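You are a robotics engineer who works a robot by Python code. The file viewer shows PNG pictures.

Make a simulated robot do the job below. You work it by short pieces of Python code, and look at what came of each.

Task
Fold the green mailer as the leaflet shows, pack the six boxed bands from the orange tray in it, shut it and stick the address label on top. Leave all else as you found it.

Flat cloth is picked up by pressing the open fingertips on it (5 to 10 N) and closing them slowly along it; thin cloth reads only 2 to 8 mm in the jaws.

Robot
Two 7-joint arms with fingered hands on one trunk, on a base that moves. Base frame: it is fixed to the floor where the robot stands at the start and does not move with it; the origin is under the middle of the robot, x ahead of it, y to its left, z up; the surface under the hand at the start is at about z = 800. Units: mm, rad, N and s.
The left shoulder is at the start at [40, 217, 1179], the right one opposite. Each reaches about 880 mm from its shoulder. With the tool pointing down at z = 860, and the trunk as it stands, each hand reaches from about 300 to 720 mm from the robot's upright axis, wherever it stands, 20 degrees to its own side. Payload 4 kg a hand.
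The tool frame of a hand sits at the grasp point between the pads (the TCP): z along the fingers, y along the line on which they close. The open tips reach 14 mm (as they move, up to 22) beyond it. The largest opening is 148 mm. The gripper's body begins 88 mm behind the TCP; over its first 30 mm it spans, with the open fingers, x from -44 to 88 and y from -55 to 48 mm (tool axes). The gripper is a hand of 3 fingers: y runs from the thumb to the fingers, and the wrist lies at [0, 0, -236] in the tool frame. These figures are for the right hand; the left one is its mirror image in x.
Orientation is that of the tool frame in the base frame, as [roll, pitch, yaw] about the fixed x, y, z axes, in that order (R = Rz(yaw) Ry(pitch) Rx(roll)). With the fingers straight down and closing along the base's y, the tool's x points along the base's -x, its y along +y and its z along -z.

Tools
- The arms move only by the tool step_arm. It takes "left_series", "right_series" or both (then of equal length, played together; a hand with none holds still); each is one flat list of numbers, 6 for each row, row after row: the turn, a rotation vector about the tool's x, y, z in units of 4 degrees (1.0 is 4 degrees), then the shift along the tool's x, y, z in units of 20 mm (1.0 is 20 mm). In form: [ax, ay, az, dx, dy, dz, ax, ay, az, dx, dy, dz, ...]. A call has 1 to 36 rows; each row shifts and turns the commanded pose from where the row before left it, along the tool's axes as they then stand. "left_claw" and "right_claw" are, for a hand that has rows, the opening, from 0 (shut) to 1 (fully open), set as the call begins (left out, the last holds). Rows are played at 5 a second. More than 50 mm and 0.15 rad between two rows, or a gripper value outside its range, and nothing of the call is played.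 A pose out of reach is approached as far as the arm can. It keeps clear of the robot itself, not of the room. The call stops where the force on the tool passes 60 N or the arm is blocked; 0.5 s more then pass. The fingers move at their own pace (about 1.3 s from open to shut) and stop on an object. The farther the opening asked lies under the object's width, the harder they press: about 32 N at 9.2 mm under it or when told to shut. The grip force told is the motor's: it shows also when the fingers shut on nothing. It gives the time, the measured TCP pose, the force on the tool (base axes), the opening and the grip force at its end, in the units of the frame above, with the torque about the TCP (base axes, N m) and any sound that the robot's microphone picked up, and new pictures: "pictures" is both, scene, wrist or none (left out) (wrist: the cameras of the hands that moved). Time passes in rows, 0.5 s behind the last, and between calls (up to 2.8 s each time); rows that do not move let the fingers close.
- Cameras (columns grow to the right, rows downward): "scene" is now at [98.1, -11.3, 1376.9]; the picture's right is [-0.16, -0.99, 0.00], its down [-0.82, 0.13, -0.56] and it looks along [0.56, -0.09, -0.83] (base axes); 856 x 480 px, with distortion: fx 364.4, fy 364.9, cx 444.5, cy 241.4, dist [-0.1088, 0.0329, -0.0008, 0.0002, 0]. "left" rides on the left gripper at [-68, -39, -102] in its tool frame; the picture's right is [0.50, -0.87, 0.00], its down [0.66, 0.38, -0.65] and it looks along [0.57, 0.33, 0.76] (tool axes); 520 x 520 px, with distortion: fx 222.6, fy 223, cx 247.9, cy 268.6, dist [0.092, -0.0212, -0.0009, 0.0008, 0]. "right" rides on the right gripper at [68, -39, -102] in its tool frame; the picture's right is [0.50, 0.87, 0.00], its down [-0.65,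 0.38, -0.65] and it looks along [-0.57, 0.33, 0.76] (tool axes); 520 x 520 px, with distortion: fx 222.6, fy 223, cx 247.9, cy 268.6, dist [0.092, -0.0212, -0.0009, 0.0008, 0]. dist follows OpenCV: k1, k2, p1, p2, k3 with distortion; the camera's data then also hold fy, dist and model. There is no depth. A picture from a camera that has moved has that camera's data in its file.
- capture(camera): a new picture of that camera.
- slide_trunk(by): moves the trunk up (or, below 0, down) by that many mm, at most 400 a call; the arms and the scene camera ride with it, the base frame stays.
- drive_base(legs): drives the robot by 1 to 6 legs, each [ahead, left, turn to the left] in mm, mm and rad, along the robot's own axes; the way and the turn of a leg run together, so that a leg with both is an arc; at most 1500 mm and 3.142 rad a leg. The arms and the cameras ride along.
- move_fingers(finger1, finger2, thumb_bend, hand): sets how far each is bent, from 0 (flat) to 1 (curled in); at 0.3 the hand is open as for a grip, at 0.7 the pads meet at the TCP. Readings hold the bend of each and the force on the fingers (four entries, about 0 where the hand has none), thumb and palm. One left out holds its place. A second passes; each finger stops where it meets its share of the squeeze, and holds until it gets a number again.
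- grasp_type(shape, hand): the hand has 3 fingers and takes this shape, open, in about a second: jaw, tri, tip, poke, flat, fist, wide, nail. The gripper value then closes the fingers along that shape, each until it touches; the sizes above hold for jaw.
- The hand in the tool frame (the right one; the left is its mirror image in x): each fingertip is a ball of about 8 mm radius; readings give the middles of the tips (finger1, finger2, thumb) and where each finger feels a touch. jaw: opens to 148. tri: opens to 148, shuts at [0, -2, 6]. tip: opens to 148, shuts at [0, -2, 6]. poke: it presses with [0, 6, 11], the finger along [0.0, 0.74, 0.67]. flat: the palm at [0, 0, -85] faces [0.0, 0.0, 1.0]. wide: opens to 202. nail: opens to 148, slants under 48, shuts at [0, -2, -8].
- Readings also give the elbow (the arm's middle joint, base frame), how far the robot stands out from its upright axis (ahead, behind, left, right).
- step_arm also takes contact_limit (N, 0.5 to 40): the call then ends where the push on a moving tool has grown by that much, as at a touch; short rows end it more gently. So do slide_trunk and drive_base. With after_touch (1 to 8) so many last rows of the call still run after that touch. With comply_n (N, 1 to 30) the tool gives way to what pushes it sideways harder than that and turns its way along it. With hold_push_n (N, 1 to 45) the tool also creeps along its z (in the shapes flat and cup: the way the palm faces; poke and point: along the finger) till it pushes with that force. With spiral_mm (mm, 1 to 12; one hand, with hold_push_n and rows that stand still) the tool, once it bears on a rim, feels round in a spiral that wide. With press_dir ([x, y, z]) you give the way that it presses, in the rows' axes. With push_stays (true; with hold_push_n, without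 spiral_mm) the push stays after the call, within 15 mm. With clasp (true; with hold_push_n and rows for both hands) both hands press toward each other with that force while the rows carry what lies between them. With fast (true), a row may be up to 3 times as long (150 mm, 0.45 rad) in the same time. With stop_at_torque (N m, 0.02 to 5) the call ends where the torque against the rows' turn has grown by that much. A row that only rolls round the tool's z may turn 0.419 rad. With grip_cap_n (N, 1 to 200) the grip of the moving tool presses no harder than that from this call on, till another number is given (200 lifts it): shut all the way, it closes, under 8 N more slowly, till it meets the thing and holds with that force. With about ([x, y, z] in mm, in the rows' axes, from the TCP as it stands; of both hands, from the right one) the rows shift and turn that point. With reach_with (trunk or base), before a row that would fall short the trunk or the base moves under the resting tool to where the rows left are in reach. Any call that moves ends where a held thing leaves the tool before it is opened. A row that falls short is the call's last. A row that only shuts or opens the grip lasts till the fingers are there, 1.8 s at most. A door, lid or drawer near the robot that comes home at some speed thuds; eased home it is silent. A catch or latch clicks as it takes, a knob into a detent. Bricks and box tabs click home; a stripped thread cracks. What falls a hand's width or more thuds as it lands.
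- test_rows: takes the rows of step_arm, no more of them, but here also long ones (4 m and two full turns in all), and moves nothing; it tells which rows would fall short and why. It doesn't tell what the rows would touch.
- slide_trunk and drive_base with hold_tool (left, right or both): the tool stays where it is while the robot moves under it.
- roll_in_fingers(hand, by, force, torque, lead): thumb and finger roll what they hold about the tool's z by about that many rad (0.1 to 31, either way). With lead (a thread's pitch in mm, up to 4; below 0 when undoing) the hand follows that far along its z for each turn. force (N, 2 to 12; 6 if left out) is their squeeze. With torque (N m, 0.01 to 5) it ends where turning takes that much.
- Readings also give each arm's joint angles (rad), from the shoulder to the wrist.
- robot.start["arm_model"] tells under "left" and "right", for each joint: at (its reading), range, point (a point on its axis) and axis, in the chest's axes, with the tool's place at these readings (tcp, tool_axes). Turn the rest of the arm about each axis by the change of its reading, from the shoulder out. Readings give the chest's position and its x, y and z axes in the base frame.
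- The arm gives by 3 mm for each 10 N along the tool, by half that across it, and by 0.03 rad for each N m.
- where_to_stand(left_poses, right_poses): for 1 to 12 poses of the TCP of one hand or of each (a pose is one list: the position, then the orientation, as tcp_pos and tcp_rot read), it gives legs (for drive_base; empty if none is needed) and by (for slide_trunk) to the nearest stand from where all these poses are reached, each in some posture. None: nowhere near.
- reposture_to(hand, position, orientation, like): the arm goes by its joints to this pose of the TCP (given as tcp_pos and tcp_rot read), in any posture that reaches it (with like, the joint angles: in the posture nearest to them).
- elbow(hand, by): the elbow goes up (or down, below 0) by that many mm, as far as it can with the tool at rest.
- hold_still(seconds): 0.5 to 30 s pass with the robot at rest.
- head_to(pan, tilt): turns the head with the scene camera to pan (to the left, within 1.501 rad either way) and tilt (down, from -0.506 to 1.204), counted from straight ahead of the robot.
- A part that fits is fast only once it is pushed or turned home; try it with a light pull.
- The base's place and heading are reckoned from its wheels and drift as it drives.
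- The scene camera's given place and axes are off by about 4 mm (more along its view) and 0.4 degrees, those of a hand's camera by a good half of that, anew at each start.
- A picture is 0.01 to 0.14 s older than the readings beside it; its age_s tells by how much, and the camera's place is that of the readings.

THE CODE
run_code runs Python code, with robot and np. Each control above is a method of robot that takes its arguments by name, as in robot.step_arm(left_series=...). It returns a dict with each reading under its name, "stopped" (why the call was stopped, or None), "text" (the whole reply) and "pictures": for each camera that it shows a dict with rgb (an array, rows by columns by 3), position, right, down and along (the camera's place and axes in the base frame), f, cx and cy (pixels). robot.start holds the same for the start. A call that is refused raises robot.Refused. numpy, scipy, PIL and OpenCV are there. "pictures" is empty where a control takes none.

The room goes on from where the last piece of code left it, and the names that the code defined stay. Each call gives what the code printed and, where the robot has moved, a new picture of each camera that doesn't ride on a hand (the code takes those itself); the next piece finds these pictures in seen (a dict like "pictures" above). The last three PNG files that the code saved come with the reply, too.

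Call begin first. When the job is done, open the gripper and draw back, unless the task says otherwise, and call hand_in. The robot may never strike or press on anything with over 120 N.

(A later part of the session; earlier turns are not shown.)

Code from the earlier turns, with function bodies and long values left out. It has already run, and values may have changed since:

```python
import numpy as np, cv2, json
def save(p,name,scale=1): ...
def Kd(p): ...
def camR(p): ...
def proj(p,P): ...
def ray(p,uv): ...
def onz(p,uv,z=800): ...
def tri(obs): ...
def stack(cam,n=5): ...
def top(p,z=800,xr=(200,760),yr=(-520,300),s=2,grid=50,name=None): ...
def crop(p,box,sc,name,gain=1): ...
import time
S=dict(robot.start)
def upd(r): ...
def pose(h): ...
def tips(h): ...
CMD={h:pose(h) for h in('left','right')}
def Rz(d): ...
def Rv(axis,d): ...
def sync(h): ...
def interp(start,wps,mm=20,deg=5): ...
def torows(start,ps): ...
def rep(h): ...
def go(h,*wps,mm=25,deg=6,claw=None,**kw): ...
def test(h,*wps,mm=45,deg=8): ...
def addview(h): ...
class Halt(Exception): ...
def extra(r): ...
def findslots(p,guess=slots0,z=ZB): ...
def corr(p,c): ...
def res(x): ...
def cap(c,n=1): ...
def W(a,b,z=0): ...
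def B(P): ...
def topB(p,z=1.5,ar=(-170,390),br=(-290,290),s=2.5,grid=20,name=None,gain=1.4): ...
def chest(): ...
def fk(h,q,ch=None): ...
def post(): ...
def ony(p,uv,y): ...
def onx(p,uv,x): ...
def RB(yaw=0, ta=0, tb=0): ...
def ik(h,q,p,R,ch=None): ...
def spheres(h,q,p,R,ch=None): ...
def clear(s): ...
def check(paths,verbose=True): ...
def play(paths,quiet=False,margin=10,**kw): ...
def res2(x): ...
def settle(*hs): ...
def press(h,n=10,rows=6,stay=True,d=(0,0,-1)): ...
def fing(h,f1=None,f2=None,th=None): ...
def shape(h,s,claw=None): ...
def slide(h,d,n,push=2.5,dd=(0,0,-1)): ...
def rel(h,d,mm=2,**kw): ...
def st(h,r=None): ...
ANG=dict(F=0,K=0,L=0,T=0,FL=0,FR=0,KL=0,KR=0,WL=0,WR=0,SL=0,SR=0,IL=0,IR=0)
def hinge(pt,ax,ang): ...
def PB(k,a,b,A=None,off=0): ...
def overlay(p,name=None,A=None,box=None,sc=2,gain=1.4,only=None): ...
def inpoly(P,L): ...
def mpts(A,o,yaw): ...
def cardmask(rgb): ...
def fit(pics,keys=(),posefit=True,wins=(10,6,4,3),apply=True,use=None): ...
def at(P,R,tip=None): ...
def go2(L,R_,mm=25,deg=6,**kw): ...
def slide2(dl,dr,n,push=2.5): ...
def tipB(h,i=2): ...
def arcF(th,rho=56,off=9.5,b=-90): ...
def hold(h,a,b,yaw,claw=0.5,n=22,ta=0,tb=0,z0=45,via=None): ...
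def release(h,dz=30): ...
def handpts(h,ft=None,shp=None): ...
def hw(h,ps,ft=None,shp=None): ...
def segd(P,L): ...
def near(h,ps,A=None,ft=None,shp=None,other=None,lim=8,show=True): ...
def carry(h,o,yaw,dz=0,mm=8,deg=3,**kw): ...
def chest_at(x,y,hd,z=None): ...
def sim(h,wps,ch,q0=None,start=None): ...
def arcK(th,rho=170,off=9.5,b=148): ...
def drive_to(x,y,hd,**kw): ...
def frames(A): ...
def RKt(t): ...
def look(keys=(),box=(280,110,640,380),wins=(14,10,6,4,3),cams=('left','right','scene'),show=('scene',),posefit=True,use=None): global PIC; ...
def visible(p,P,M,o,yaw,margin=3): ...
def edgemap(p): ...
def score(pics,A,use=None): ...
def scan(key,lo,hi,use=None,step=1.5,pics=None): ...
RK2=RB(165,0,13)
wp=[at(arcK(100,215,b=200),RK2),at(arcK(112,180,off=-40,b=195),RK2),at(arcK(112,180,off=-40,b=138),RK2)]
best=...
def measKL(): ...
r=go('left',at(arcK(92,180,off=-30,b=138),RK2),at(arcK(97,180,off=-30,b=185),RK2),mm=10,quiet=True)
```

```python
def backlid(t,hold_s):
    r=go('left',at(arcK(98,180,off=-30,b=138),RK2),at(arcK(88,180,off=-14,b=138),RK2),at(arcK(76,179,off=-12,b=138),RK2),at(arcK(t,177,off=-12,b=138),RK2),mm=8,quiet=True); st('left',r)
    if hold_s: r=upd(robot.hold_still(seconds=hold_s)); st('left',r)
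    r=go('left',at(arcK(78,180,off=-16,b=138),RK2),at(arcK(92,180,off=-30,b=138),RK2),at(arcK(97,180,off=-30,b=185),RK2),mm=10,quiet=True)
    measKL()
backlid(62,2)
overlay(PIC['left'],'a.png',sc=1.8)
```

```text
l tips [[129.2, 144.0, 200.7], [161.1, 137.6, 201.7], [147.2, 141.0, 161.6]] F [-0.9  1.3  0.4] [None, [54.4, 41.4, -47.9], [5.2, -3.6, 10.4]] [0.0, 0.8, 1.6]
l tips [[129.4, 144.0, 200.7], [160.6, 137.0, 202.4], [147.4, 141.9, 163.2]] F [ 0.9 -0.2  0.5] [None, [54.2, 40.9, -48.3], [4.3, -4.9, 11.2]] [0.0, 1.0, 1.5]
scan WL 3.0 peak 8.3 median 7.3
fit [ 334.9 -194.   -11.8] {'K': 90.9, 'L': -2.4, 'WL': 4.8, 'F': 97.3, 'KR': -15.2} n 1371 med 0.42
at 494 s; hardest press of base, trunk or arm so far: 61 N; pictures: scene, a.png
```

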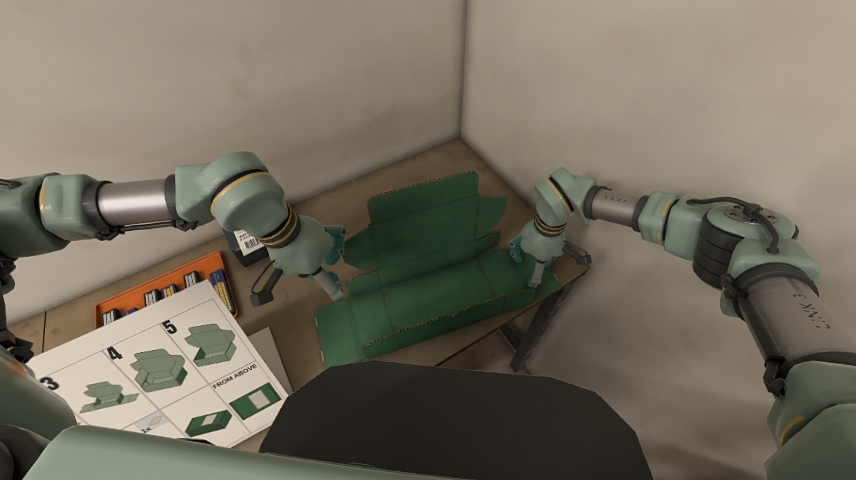

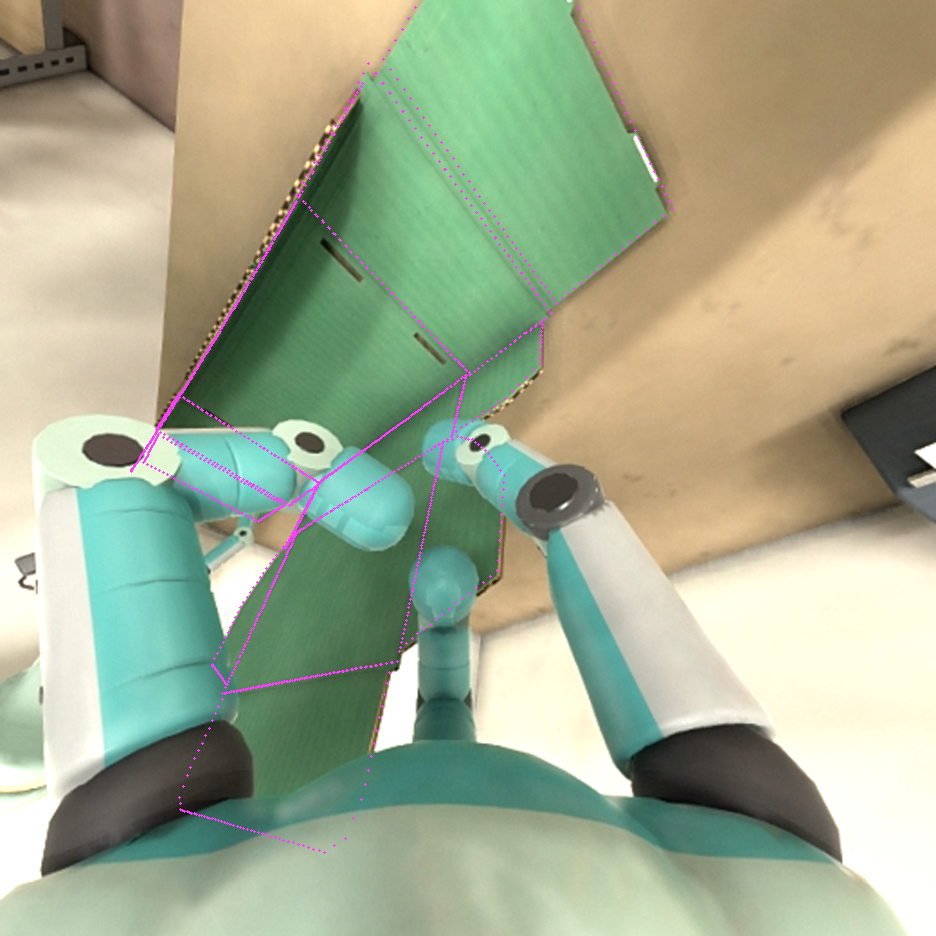

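```python
backlid(55,3)
overlay(PIC['scene'],'c.png',box=(280,110,640,380),sc=3.3); st('right')
```

```text
l tips [[146.1, 142.9, 190.3], [176.8, 136.6, 193.5], [164.1, 141.0, 152.8]] F [-0.1 -1.1  0.6] [None, None, [5.8, -6.5, 10.9]] [0.1, 0.0, 0.3]
l tips [[146.5, 142.8, 190.3], [177.3, 136.5, 193.5], [164.5, 140.9, 152.8]] F [ 0.2 -1.  -0.1] None [0.1, 0.0, 0.1]
scan WL -13.5 peak 5.1 median 4.7
fit [ 335.3 -193.9  -12. ] {'K': 66.0, 'L': 12.9, 'WL': -6.8, 'F': 96.8, 'KR': -12.7} n 1261 med 0.57
r tips [[-31.7, -200.7, 12.1], [27.8, -200.9, 11.7], [0.2, -252.1, 11.7]] F [-0.6 -0.2 20.5]  [14.6, 3.3, 3.0]
at 508 s; hardest press of base, trunk or arm so far: 61 N; pictures: scene, c.png
```

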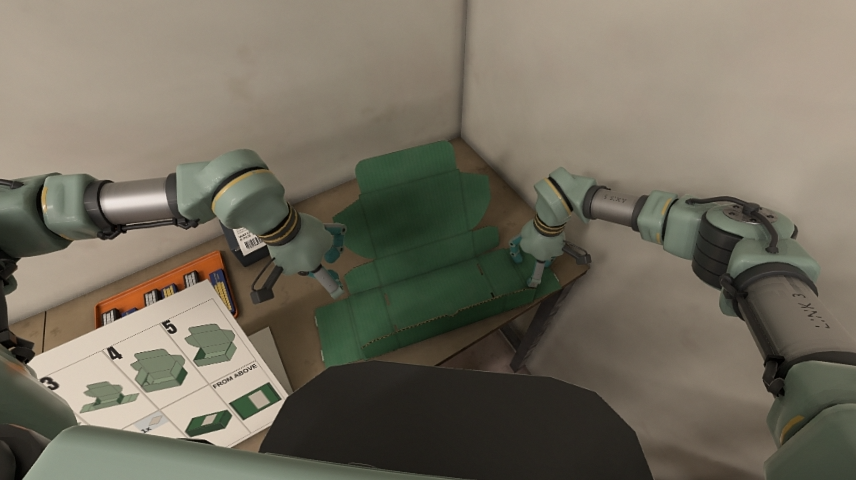

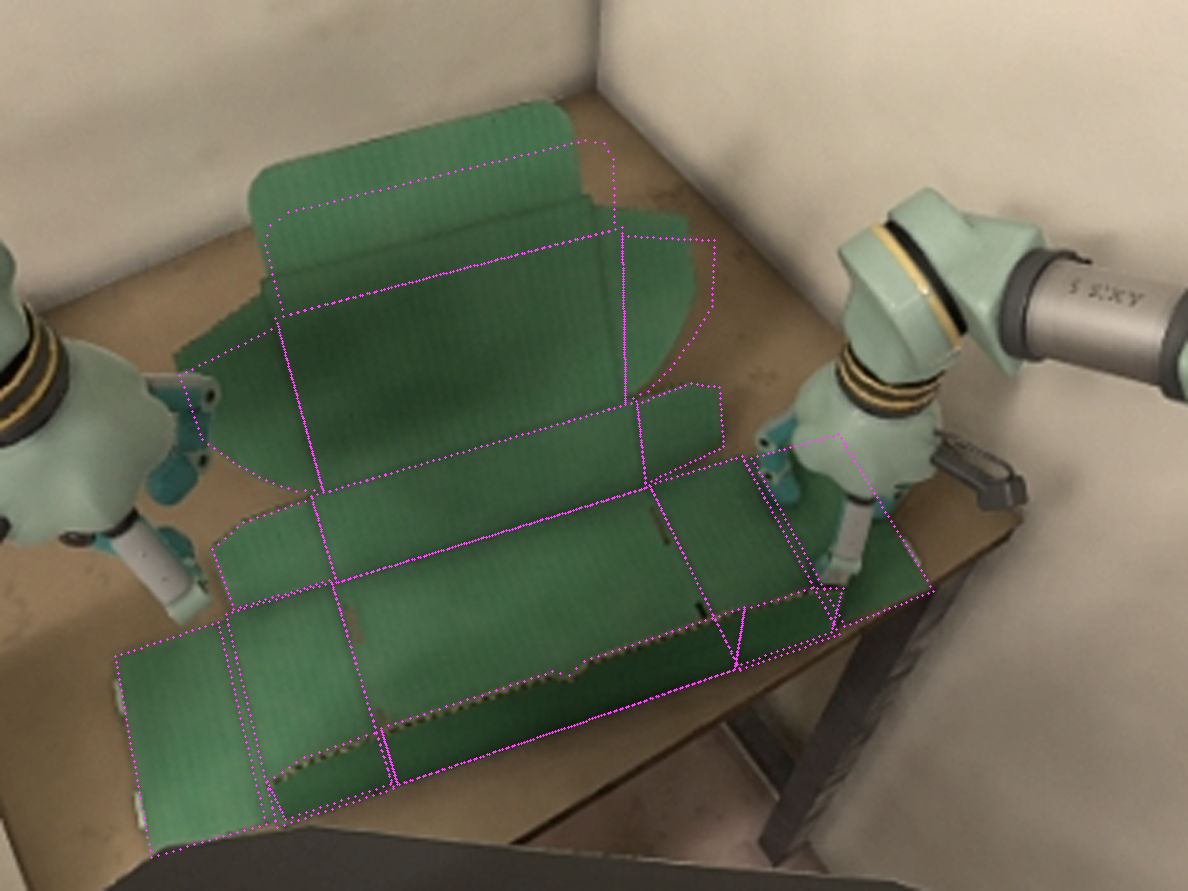

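```python
def measKL(lo=50,hi=120):
    look(None,show=())
    ANG['L']=0; scan('K',lo,hi,['L','T','WR','K'],step=1.0,pics=[PIC['scene']]); scan('WL',-25,30); scan('KR',-40,10)
    fit(list(PIC.values()),['K','L','WL','F','KR','KL'],wins=(5,4,3))
measKL()
def fwdlid(t,hold_s,k0):
    ts=list(np.arange(k0,t,9))+[t]
    go('left',at(arcK(k0-10,180,b=190),RK2),at(arcK(k0-10,179,b=138),RK2),mm=15,quiet=True)
    for x in ts:
        r=go('left',at(arcK(x,177,b=138),RK2),mm=9,quiet=True); print(x,r['left_finger forces'],end=' ')
    if hold_s: r=upd(robot.hold_still(seconds=hold_s)); st('left',r)
    go('left',at(arcK(t-12,182,b=138),RK2),at(arcK(max(t-28,70),190,b=140),RK2),at(arcK(72,205,b=150),RK2),at(arcK(75,205,b=200),RK2),mm=10,quiet=True)
    measKL()
go('left',at(arcK(90,190,b=200),RK2),at(arcK(65,200,b=200),RK2),quiet=True)
fwdlid(108,0,64)
overlay(PIC['scene'],'c.png',box=(280,110,640,380),sc=3.3)
```

```text
scan K 57.0 peak 21.9 median 10.7
scan WL 26.0 peak 7.1 median 6.6
scan KR -5.5 peak 10.5 median 8.7
fit [ 335.2 -194.4  -12. ] {'K': 63.8, 'L': -4.8, 'WL': 8.5, 'F': 96.9, 'KR': -10.9, 'KL': -1.7} n 1341 med 0.57
64 [0.0, 0.0, 0.1, 0.0, 0.0, 0.1] 73 [0.0, 0.1, 0.0, 0.0, 0.1, 0.0] 82 [0.1, 0.0, 0.0, 0.1, 0.3, 0.0] 91 [0.0, 0.0, 0.0, 0.1, 0.3, 0.1] 100 [0.0, 0.0, 0.0, 0.0, 0.5, 0.0] 108 [0.0, 0.0, 0.0, 0.0, 0.7, 0.0] scan K 77.0 peak 21.2 median 10.4
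scan WL 12.5 peak 8.9 median 6.8
scan KR -7.0 peak 7.8 median 7.1
fit [ 335.2 -193.4  -11.8] {'K': 78.1, 'L': 0.6, 'WL': 10.0, 'F': 92.6, 'KR': -12.5, 'KL': -0.5} n 1248 med 0.42
at 525 s; hardest press of base, trunk or arm so far: 61 N; pictures: scene, c.png
```

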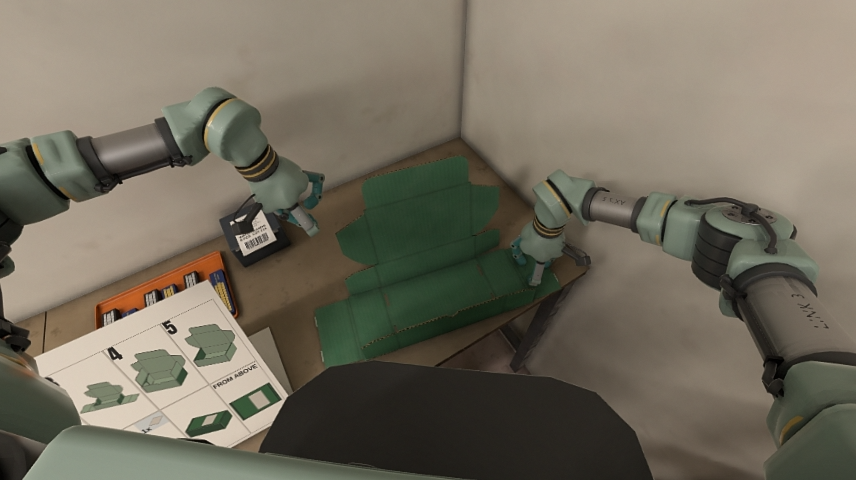

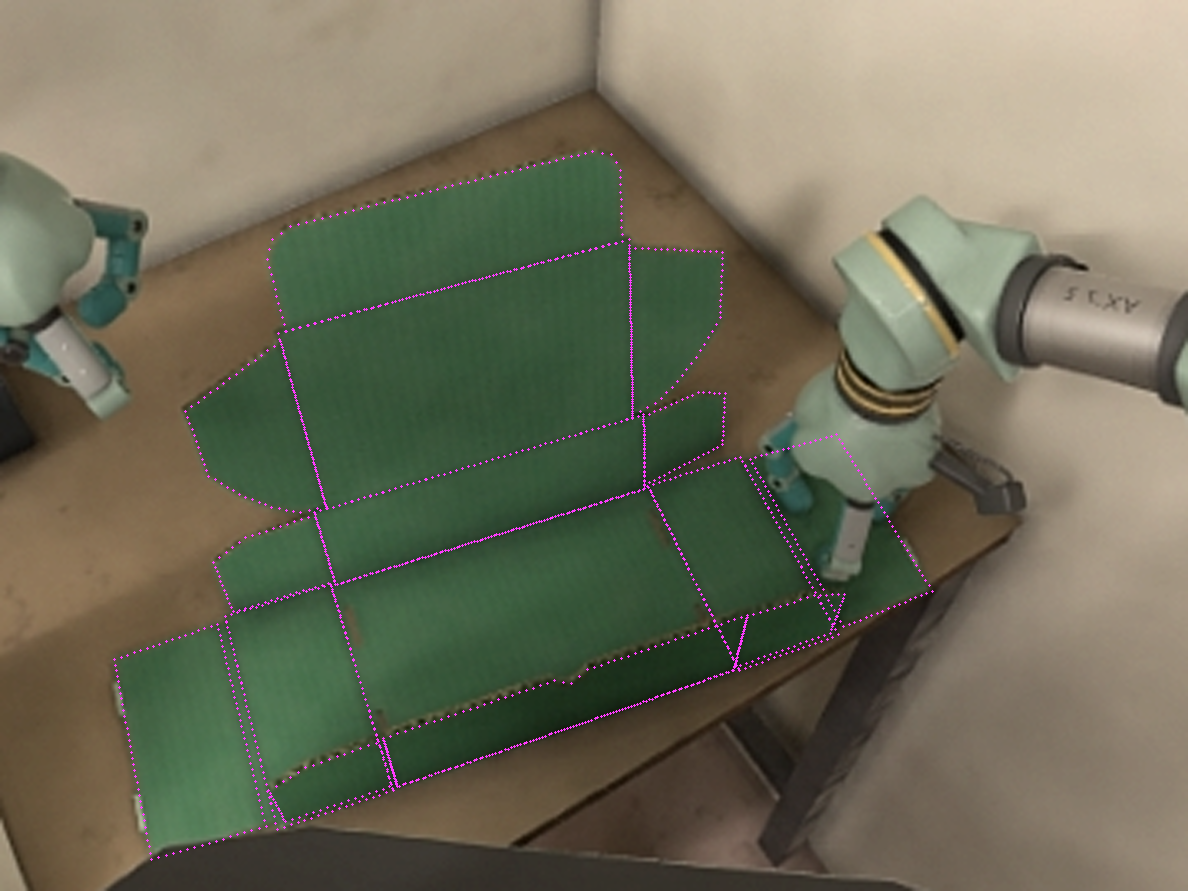

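```python
rep('right'); st('right'); post()
fwdlid(117,0,80)
rep('right')
```

```text
r t=524.7 p=[ 288.6 -409.8  816.3] err=[ 1.6 -2.4 -2.4] 1.1deg F=[-2.3, -3.1, 19.4] ff=[3.6, 4.7, 0.1, 0.0, 11.5, 0.0] w=50.1 elb=[35.2, -434.3, 1172.4]
r tips [[-26.0, -207.2, 12.4], [21.6, -208.2, 12.9], [-1.1, -252.5, 11.7]] F [-1.6 -3.5 19.4]  [3.6, 4.7, 11.5]
left [507.5, -23.6, 1000.5] elb [458.5, 300.0, 1273.5] [1.389, 1.03, -1.578, 1.836, -2.056, 1.449, 2.157]
right [288.6, -409.8, 816.3] elb [35.2, -434.3, 1172.4] [1.194, 0.38, -1.772, 1.182, -2.182, 1.332, 1.634]
[604.0, 276.0, 584.0, 398.0] [-477.0, 28.0] [-53.6, 39.8, -0.658]
80 [0.0, 0.0, 0.0, 0.0, 0.2, 0.1] 89 [0.0, 0.0, 0.1, 0.0, 0.4, 0.1] 98 [0.0, 0.0, 0.0, 0.1, 0.5, 0.1] 107 [0.0, 0.1, 0.0, 0.0, 0.7, 0.0] 116 [0.0, 0.0, 0.1, 0.1, 0.6, 0.0] 117 [0.0, 0.0, 0.0, 0.0, 0.8, 0.1] scan K 80.0 peak 20.9 median 10.1
scan WL 12.5 peak 10.9 median 8.4
scan KR -5.5 peak 7.9 median 7.2
fit [ 335.3 -193.3  -11.8] {'K': 78.1, 'L': 4.0, 'WL': 13.0, 'F': 91.4, 'KR': -12.1, 'KL': 1.9} n 1327 med 0.5
r t=538.9 p=[ 288.7 -409.7  816.3] err=[ 1.7 -2.3 -2.4] 1.1deg F=[-2.1, -2.0, 20.4] ff=[4.3, 4.7, 0.0, 0.0, 11.1, 0.1] w=49.9 elb=[34.6, -433.1, 1181.4]
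at 539 s; hardest press of base, trunk or arm so far: 61 N; pictures: scene
```

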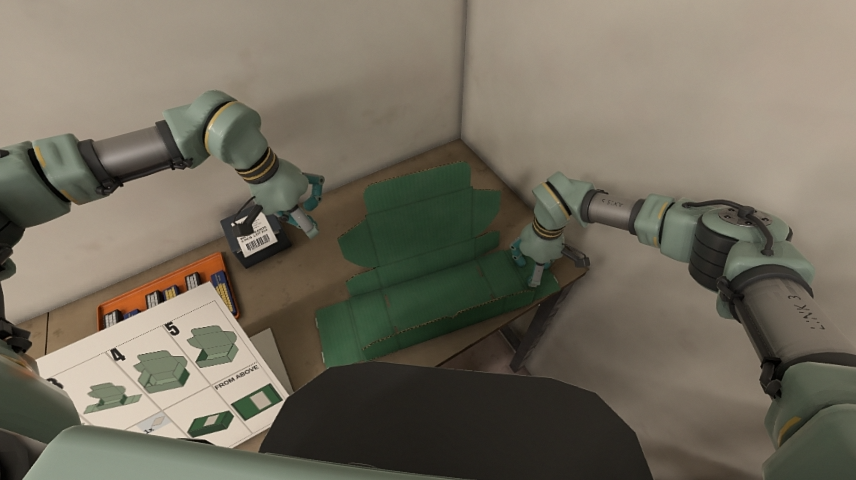

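```python
ANG.update(K=80,L=1,F=94,KL=0)
go('left',(np.array([520,40,1040.]),None),mm=15)
sync('right'); rel('right',(0,0,40),mm=5); settle('right')
wp=[(W(-10,-215,115),RB(0)),(W(-40,-120,120),RB(45)),(W(-70,0,115),RB(90))]
for w in interp(CMD['right'],wp,60,25): near('right',w)
go('right',*wp,claw=0.35,deg=8,mm=20); settle('right')
look(None,show=()); scan('F',84,104,['F','FL','FR'],step=1,pics=[PIC['right']]); fit([PIC['right'],PIC['scene']],['K','F'],wins=(5,4,3))
overlay(PIC['right'],'a.png',sc=1.8)
P=PB('F',-74.5-45,0); print(P)
```

```text
l t=540.4 p=[ 517.9   40.5 1039.9] err=[-2.1  0.5 -0.1] 0.1deg F=[0.4, -0.7, -0.4] ff=[0.1, 0.0, 0.0, 0.0, 0.1, 0.1] w=0.1 elb=[436.1, 357.3, 1295.2]
r tips [[-35.4, -203.9, 39.9], [24.9, -203.0, 41.1], [-5.6, -255.0, 39.7]] F [ 0.8 -0.3 -0.5] None [0.1, 0.0, 0.0]
{}
{}
{}
{}
{}
{}
{}
  clear: {'rrwall': (16, 3)}
r t=546.9 p=[ 266.4 -178.   915. ] err=[-0.3  0.9  0. ] 0.2deg F=[-0.1, -0.4, 0.2] ff=[0.1, 0.0, 0.0, 0.1, 0.0, 0.0] w=51.4 elb=[116.0, -393.4, 1261.7]
scan F 95.0 peak 17.2 median 14.4
fit [ 335.3 -193.5  -11.6] {'K': 80.5, 'F': 95.8} n 889 med 0.41
[-69.91540276   0.          45.76585159]
at 547 s; hardest press of base, trunk or arm so far: 61 N; pictures: scene, a.png
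```

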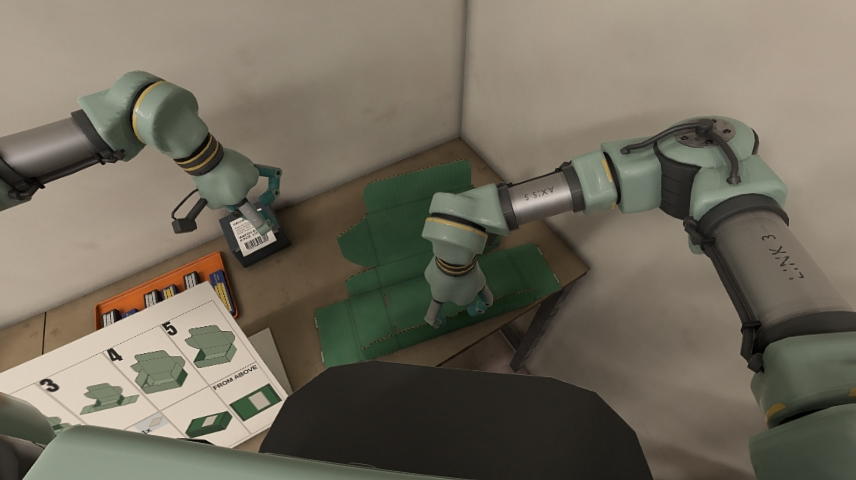

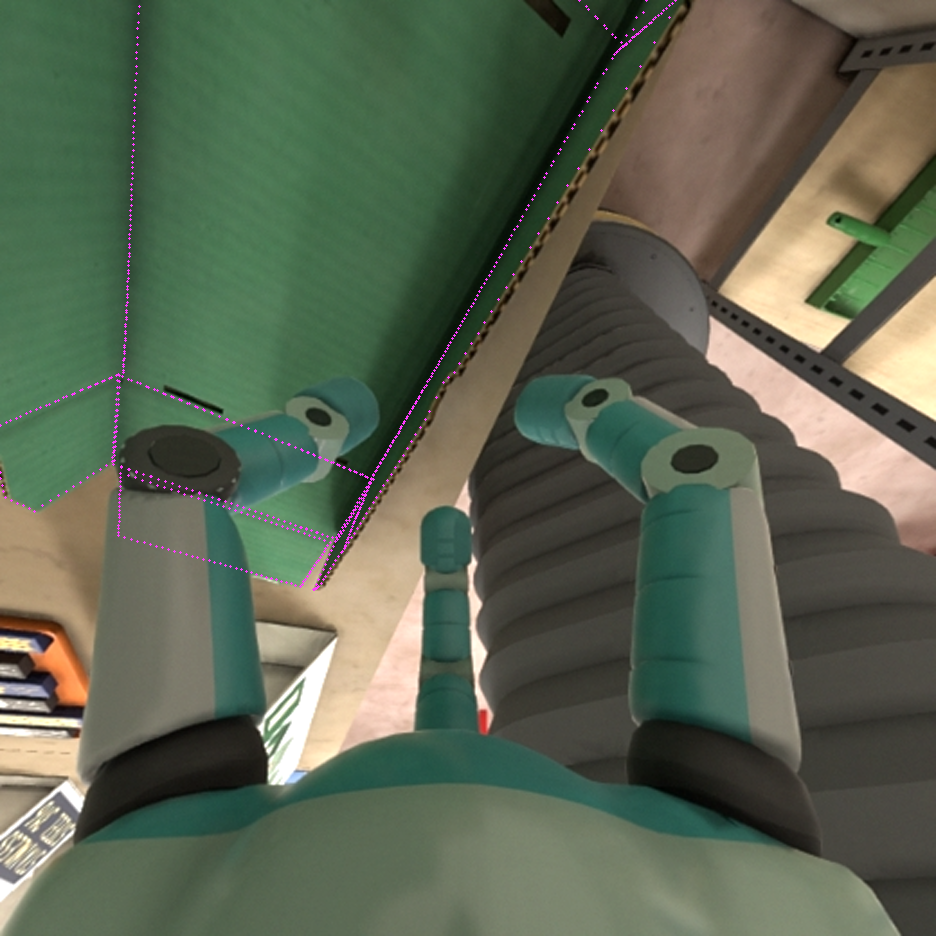

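```python
go('right',(W(-72.5,0,52),RB(90)),mm=8)
r=upd(robot.step_arm(right_series=[0]*6*8,right_claw=0,grip_cap_n=16)); extra(r); st('right',r)
rel('right',(0,0,4),mm=2)
carry('right',(368,-195),-34)
rel('right',(0,0,-4),mm=2)
r=upd(robot.step_arm(right_series=[0]*6*6,right_claw=0.35)); extra(r)
rel('right',(0,0,60),mm=10)
r=upd(robot.head_to(pan=0.12,tilt=0.95))
look(['K','F'],wins=(14,10,6,4,3))
```

```text
r t=549.5 p=[ 266.  -180.9  852.7] err=[ 1.8 -1.9  0.7] 0.3deg F=[0.1, -1.0, 0.0] ff=[0.0, 0.1, 0.0, 0.0, 0.0, 0.0] w=51.4 elb=[117.3, -382.6, 1214.3]
r tips [[-72.8, -6.0, 47.2], [-74.2, 5.3, 47.9], [-59.8, 0.1, 46.6]] F [0.1 0.6 0.9] [None, None, [0.5, -6.3, 4.9]] [0.0, 0.0, 15.1]
r tips [[-73.3, -6.4, 50.4], [-74.6, 4.9, 51.1], [-60.2, -0.3, 49.8]] F [ 0.1 -0.3 -0.5] [None, None, [0.4, -6.1, 4.6]] [0.0, 0.0, 15.1]
r t=555.4 p=[ 309.8 -155.3  856.9] err=[ 1.9 -0.8  0.9] 0.3deg F=[0.3, 0.0, -0.9] ff=[0.0, 0.0, 0.0, 0.0, 15.1, 0.1] w=1.9 elb=[134.3, -350.6, 1201.1]
r tips [[-73.4, -4.8, 46.2], [-74.8, 6.5, 46.9], [-61.5, 1.0, 47.4]] F [-0.3 -0.4 -0.6] [None, None, [0.4, -4.4, 5.3]] [0.0, 0.0, 14.9]
r tips [[-85.9, -30.3, 106.6], [-86.3, 27.8, 107.1], [-34.7, -0.5, 107.4]] F [ 0.2  0.5 -0.6] None [0.0, 0.0, 0.0]
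fit [ 377.5 -193.5  -33. ] {'K': 77.9, 'F': 93.9} n 1490 med 0.48
at 561 s; hardest press of base, trunk or arm so far: 61 N; pictures: scene, scene_o.png
```

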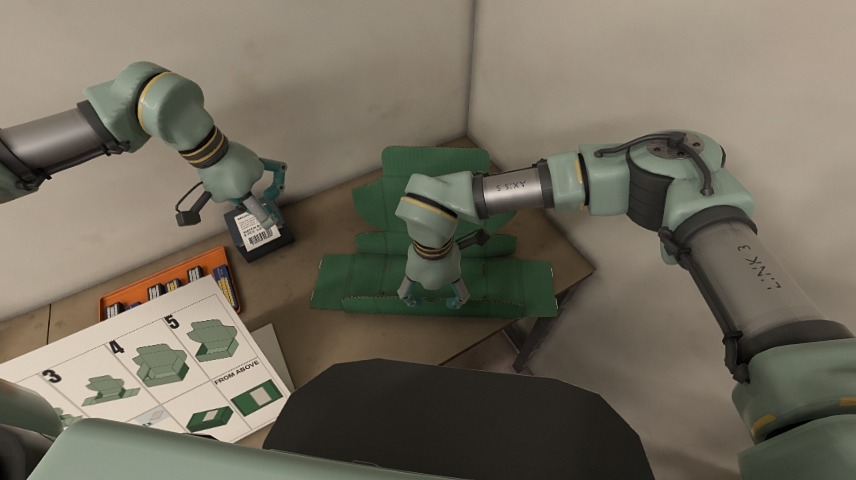

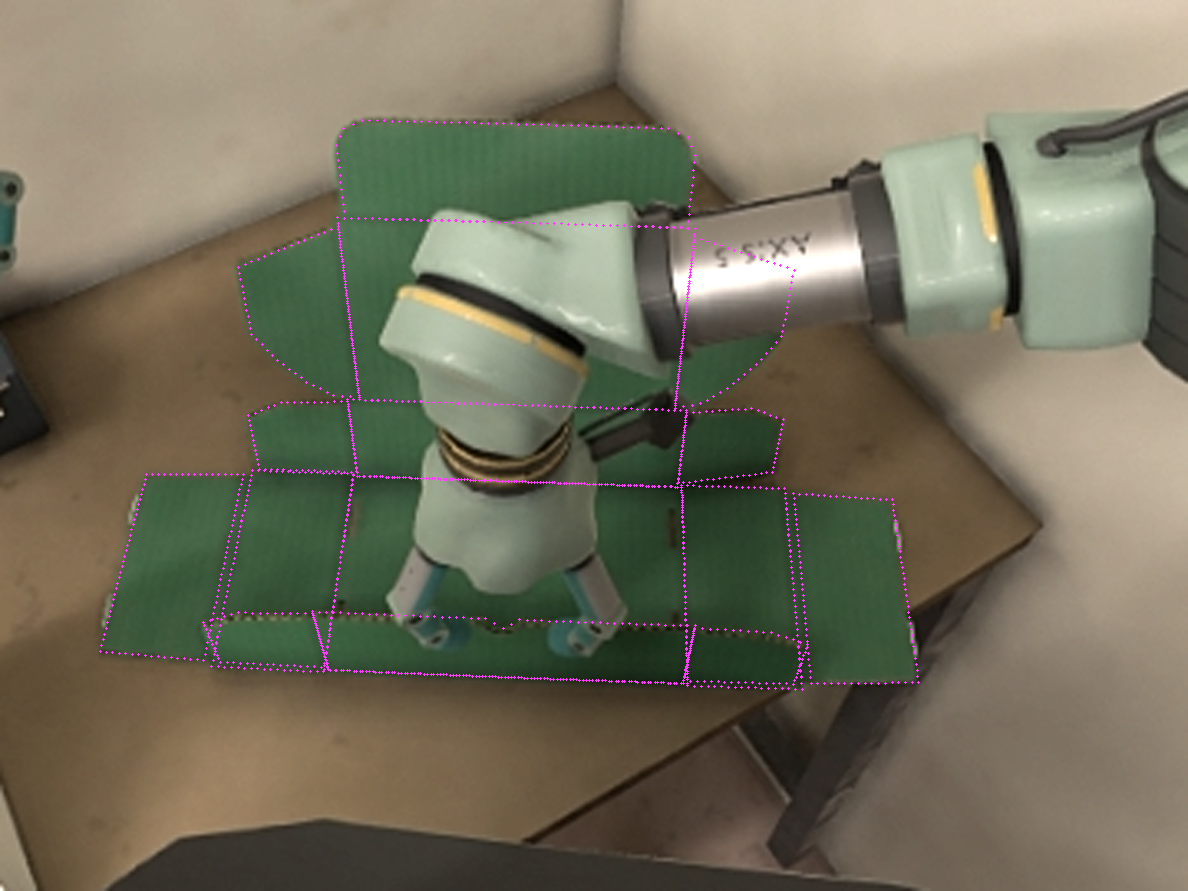

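```python
go('right',(W(-2,-45,110),RB(80)),claw=0.5)
hold('right',-2,-45,80,claw=0.5,n=18)
look(['K','F'],wins=(5,4,3),show=())
def earP(k,ph,rho=52,zz=46,off=9.5,A=None):
    s=1 if k[1]=='L' else -1; a=(-74.5-zz) if k[0]=='F' else (73.5+zz)
    return W(*PB(k,a,s*(112.5+rho),{**(A or {}),k:ph},-off))
def search(h,steps,psis,leans,dirs,touch=('tT','td'),ft=None,shp=None,tip=None,top=6,arm=True,ign=()):
    o='left' if h=='right' else 'right'; oth=hw(o,pose(o)); out=[]
    for psi in psis:
        for ln in leans:
            for d in (dirs if ln else [0]):
                R=RB(psi,ln*np.cos(np.radians(d)),ln*np.sin(np.radians(d))); m=25;why=''
                for P,A,tgt in steps:
                    for k,v in near(h,at(P,R,tip),A,ft,shp,oth,lim=25,show=False).items():
                        part,ob=k.split('-')
                        if ob in ign: continue
                        if ob in tgt and part in touch: v=25 if part==touch[0] else v+12
                        elif ob in tgt and part==touch[0][0]+'m': v+=6
                        if v<m: m,why=v,k
                    if m<-3: break
                out.append((m,psi,ln,d,why))
    out.sort(key=lambda t:(-t[0],t[2])); n=0
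    for m,psi,ln,d,why in out[:40]:
        R=RB(psi,ln*np.cos(np.radians(d)),ln*np.sin(np.radians(d)))
        a=sim(h,[at(P,R,tip) for P,_,_ in steps],chest(),q0=S[h+'_joint angles'])[0] if arm else {}
        a={k:v[0] for k,v in a.items() if v[0]<40}
        if min(list(a.values())+[99])<10: continue
        print(m,'psi',psi,'lean',ln,'dir',d,why,a); n+=1
        if n>=top: break
t0=time.time()
steps=[(earP('FL',p),{'FL':p},['FL']) for p in(0,30,60,90,125)]
search('left',steps,range(120,211,30),[0,12],[90,135,180])
steps=[(earP('KL',p,A={'K':k}),{'KL':p,'K':k},['KL']) for p,k in((0,78),(25,92),(60,92),(90,90),(125,86))]
search('left',steps,range(90,211,20),[15,25,35,45],[70,90,110,130])
print(time.time()-t0)
```

```text
r t=562.5 p=[ 353.5 -230.9  907.1] err=[ 2.1 -0.8 -2.9] 0.1deg F=[0.6, 0.8, 0.5] ff=[0.0, 0.0, 0.1, 0.0, 0.1, 0.1] w=73.7 elb=[126.7, -377.7, 1239.1]
  >> stopped in row 7 (right hand): the force on the tool changed by as much as was asked; the commanded pose now lies on the row's line, as far along as the tool got
r t=567.9 p=[ 353.  -230.2  817.1] err=[ 0.2  0.3 -0.4] 0.5deg F=[-1.4, 1.0, 18.0] ff=[10.7, 7.4, 0.1, 0.0, 0.3, 0.0] w=74.2 elb=[126.5, -346.0, 1175.3]
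r tips [[-28.9, -79.2, 11.1], [-15.1, -1.7, 11.2], [43.7, -52.1, 11.6]] F [-1.7  0.1 18. ] [[39.8, 22.6, 16.0], [-40.0, 20.9, 14.9], [-2.1, -49.2, 14.4]] [10.7, 7.4, 0.3]
fit [ 377.4 -193.   -33.1] {'K': 78.0, 'F': 95.2} n 1490 med 0.48
1 psi 120 lean 12 dir 90 tm-FL {'leaf': 17}
-2 psi 120 lean 0 dir 0 1m-FL {'leaf': 38}
-3 psi 180 lean 0 dir 0 1m-FL {'leaf': 23}
-4 psi 150 lean 0 dir 0 1m-F {'leaf': 30}
-4 psi 120 lean 12 dir 180 2m-FL {'leaf': 30}
-4 psi 150 lean 12 dir 90 1m-F {'leaf': 14}
4 psi 90 lean 35 dir 110 tm-KL {'leaf': 26}
2 psi 90 lean 25 dir 130 tm-KL {'leaf': 28}
0 psi 90 lean 25 dir 110 body-WL {}
0 psi 110 lean 25 dir 130 2m-WL {'leaf': 24}
0 psi 110 lean 35 dir 110 2m-WL {'leaf': 24, 'disp': 22}
0 psi 150 lean 35 dir 110 2p-WL {'leaf': 19, 'disp': 33}
4.080026388168335
at 568 s; hardest press of base, trunk or arm so far: 61 N; pictures: scene
```

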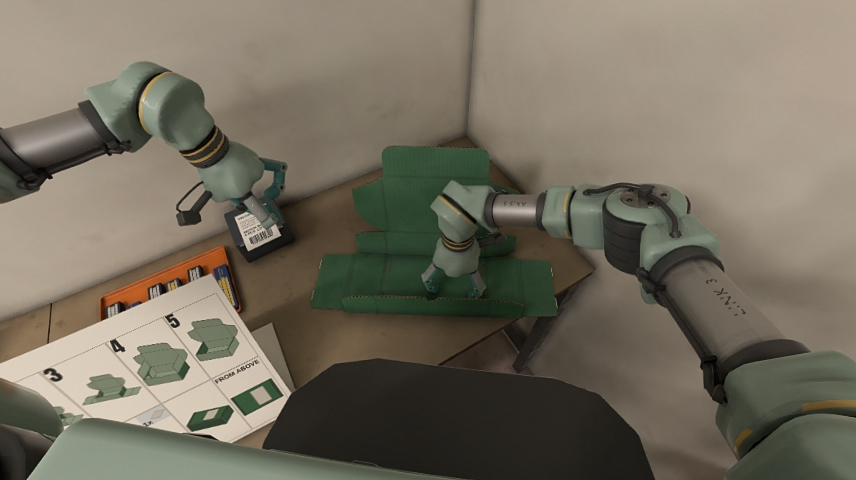

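```python
def RBd(psi,ln,d): return RB(psi,ln*np.cos(np.radians(d)),ln*np.sin(np.radians(d)))
RE=RBd(92,29,120)
for p,k in((-15,78),(0,78),(25,90),(60,90),(90,88),(110,85),(130,82)): print(p,end=' '); near('left',at(earP('KL',p,zz=50,A={'K':k}),RE),{'KL':max(p,0),'K':k})
P0=earP('KL',-12,zz=50); P1=W(*(B(P0)+[0,45,10])); P2=W(*(B(P0)+[-30,70,110]))
for w in interp(CMD['left'],[at(P2,RE),at(P1,RE),at(P0,RE)],45,20): near('left',w)
test('left',at(P2,RE),at(P1,RE),at(P0,RE),at(earP('KL',130,zz=50),RE)); o=check({'left':interp(CMD['left'],[at(P2,RE),at(P1,RE),at(P0,RE),at(earP('KL',130,zz=50),RE)])})
```

```text
-15 {'2m-WL': -1, '2m-KL': 4, '2d-KL': 5, '1d-KL': 6, '2d-WL': 6, '1m-KL': 8, 'body-WL': 8}
0 {'tT-KL': 3, 'td-KL': 5}
25 {'tT-KL': 3, 'td-KL': 6}
60 {'tT-KL': 2, 'td-KL': 5}
90 {'tT-KL': 0, 'td-KL': 2, 'tm-KL': 7}
110 {'tT-KL': -1, 'td-KL': 0, 'tm-KL': 2}
130 {'tm-KL': -3, 'tT-KL': -2, 'td-KL': -2}
{}
{}
{}
{}
{}
{}
{}
{}
{}
{'2m-WL': 1, '2m-KL': 5, '2d-WL': 6, '1d-KL': 7, '2d-KL': 7}
TEST 21 every row is in reach
left fingertips at the last pose, as now bent (base frame): [[457.0, -107.0, 884.0], [441.0, -131.0, 897.0], [457.0, -142.0, 859.0]]
  clear: {'lleaf': (38, 33)}
at 568 s; hardest press of base, trunk or arm so far: 61 N; pictures: scene
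```

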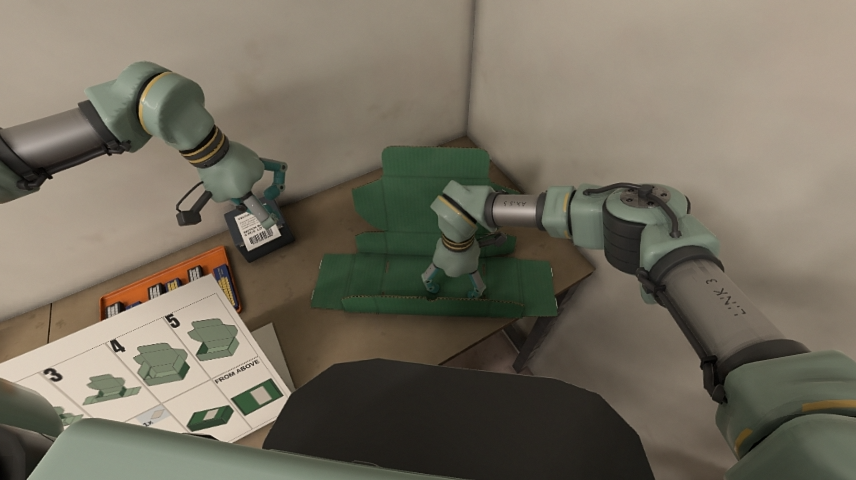

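```python
P0=earP('KL',-5,zz=50,rho=55); P1=W(*(B(P0)+[2,45,8]))
go('left',at(P2,RE),at(P1,RE),deg=7); settle('left')
go('left',at(P0,RE),mm=6,quiet=True)
def earsweep(h,k,seq,zz=50,rho=52):
    for p,A,R in seq:
        r=go(h,at(earP(k,p,rho=rho,zz=zz,A=A),R),mm=7,deg=4,quiet=True); print(round(p),r[h+'_finger forces'][:2]+r[h+'_finger forces'][4:5],end=' ')
        if np.linalg.norm(S[h+'_ft_force'])>8: raise Halt('force')
    print()
earsweep('left','KL',[(p,{'K':k},RE) for p,k in((10,84),(25,88),(40,89),(55,89))])
ANG.update(KL=50,K=88); look(['K','KL'],show=('scene','left'))
```

```text
l t=572.4 p=[577.  -67.9 861.1] err=[-1.8  1.   1. ] 0.3deg F=[0.1, 0.0, 0.4] ff=[0.1, 0.0, 0.0, 0.0, 0.0, 0.0] w=0.1 elb=[446.0, 264.3, 1189.0]
10 [0.1, 0.1, 0.7] 25 [0.1, 0.1, 1.1] 40 [0.0, 0.1, 1.2] 55 [0.1, 0.1, 1.0] 
fit [ 376.7 -192.7  -32.7] {'K': 88.3, 'KL': 52.9} n 1205 med 0.47
at 580 s; hardest press of base, trunk or arm so far: 61 N; pictures: scene, scene_o.png, left_o.png
```

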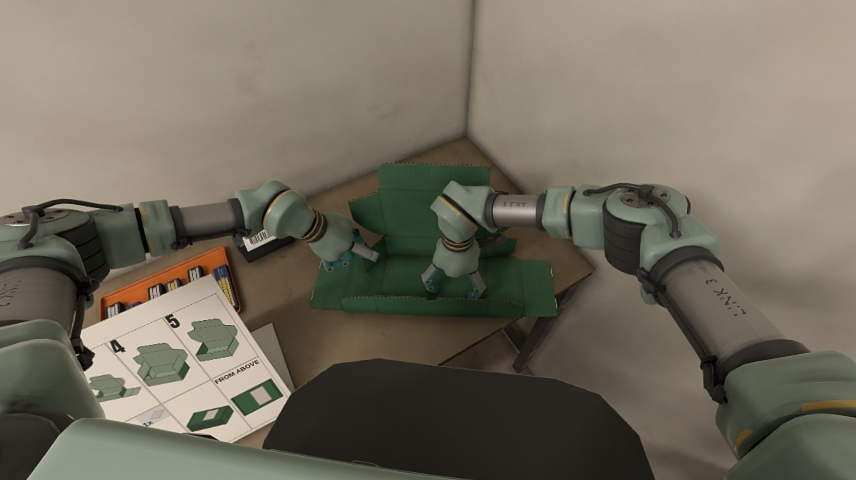

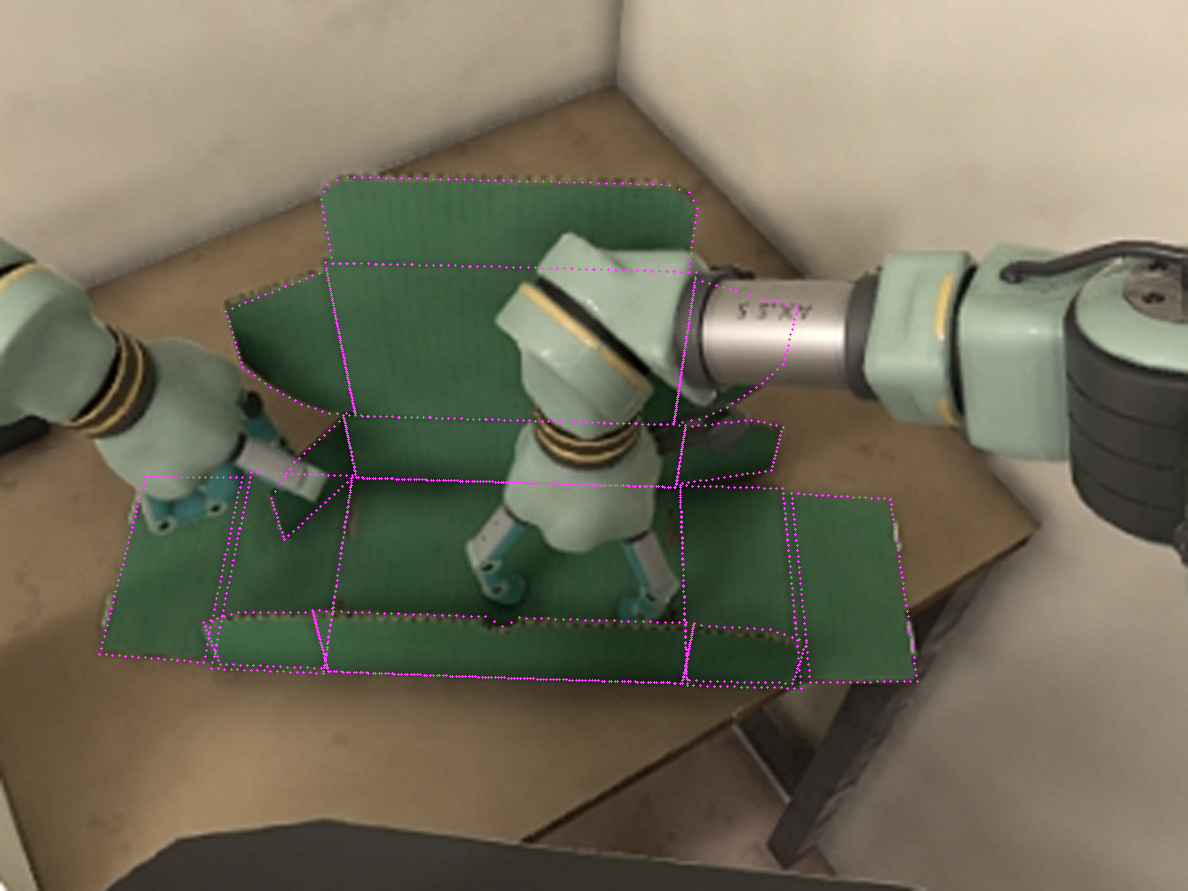

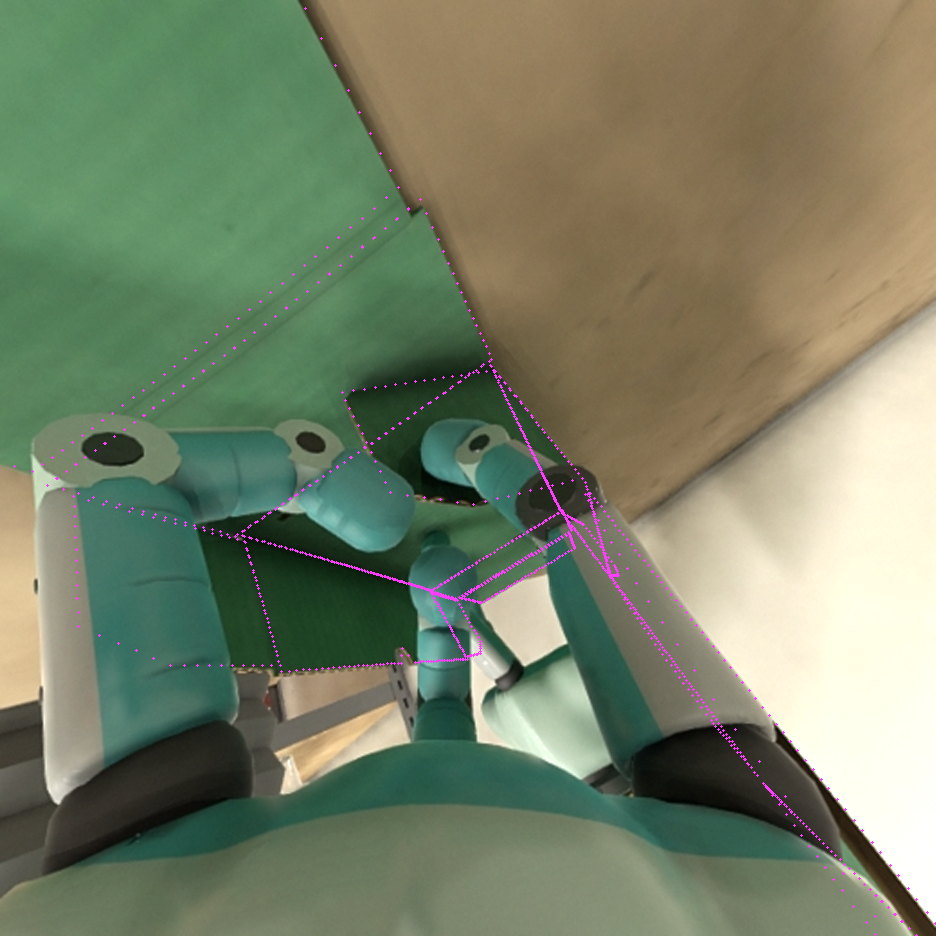

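```python
RE2=RBd(115,26,122)
near('left',at(earP('KL',128,zz=50,A={'K':85}),RE2),{'KL':128,'K':85})
earsweep('left','KL',[(p,{'K':k},R) for p,k,R in((70,88,RE),(85,88,RBd(100,28,120)),(100,87,RBd(108,27,121)),(115,86,RE2),(129,85,RE2))])
earsweep('left','KL',[(p,{'K':k},RE2) for p,k in((105,85),(80,84),(65,83))])
look(None,show=()); scan('K',70,100,['L','T','WR','K'],step=1.0,pics=[PIC['scene']]); scan('KL',65,120)
fit(list(PIC.values()),['K','KL','F'],wins=(5,4,3)); overlay(PIC['left'],'a.png',sc=1.8); overlay(PIC['right'],'b.png',sc=1.8)
```

```text
{'tT-KL': -1, 'td-KL': 0, 'tm-KL': 2}
70 [0.0, 0.1, 1.1] 85 [0.0, 0.0, 0.7] 100 [0.0, 0.0, 0.7] 115 [0.0, 0.1, 0.7] 129 [0.0, 0.0, 0.7] 
105 [0.0, 0.0, 0.3] 80 [0.0, 0.0, 0.0] 65 [0.0, 0.1, 0.0] 
scan K 75.0 peak 20.1 median 14.4
scan KL 81.5 peak 12.2 median 10.3
fit [ 377.9 -192.1  -33.1] {'K': 75.9, 'KL': 86.1, 'F': 95.2} n 1417 med 0.49
at 588 s; hardest press of base, trunk or arm so far: 61 N; pictures: scene, a.png, b.png
```

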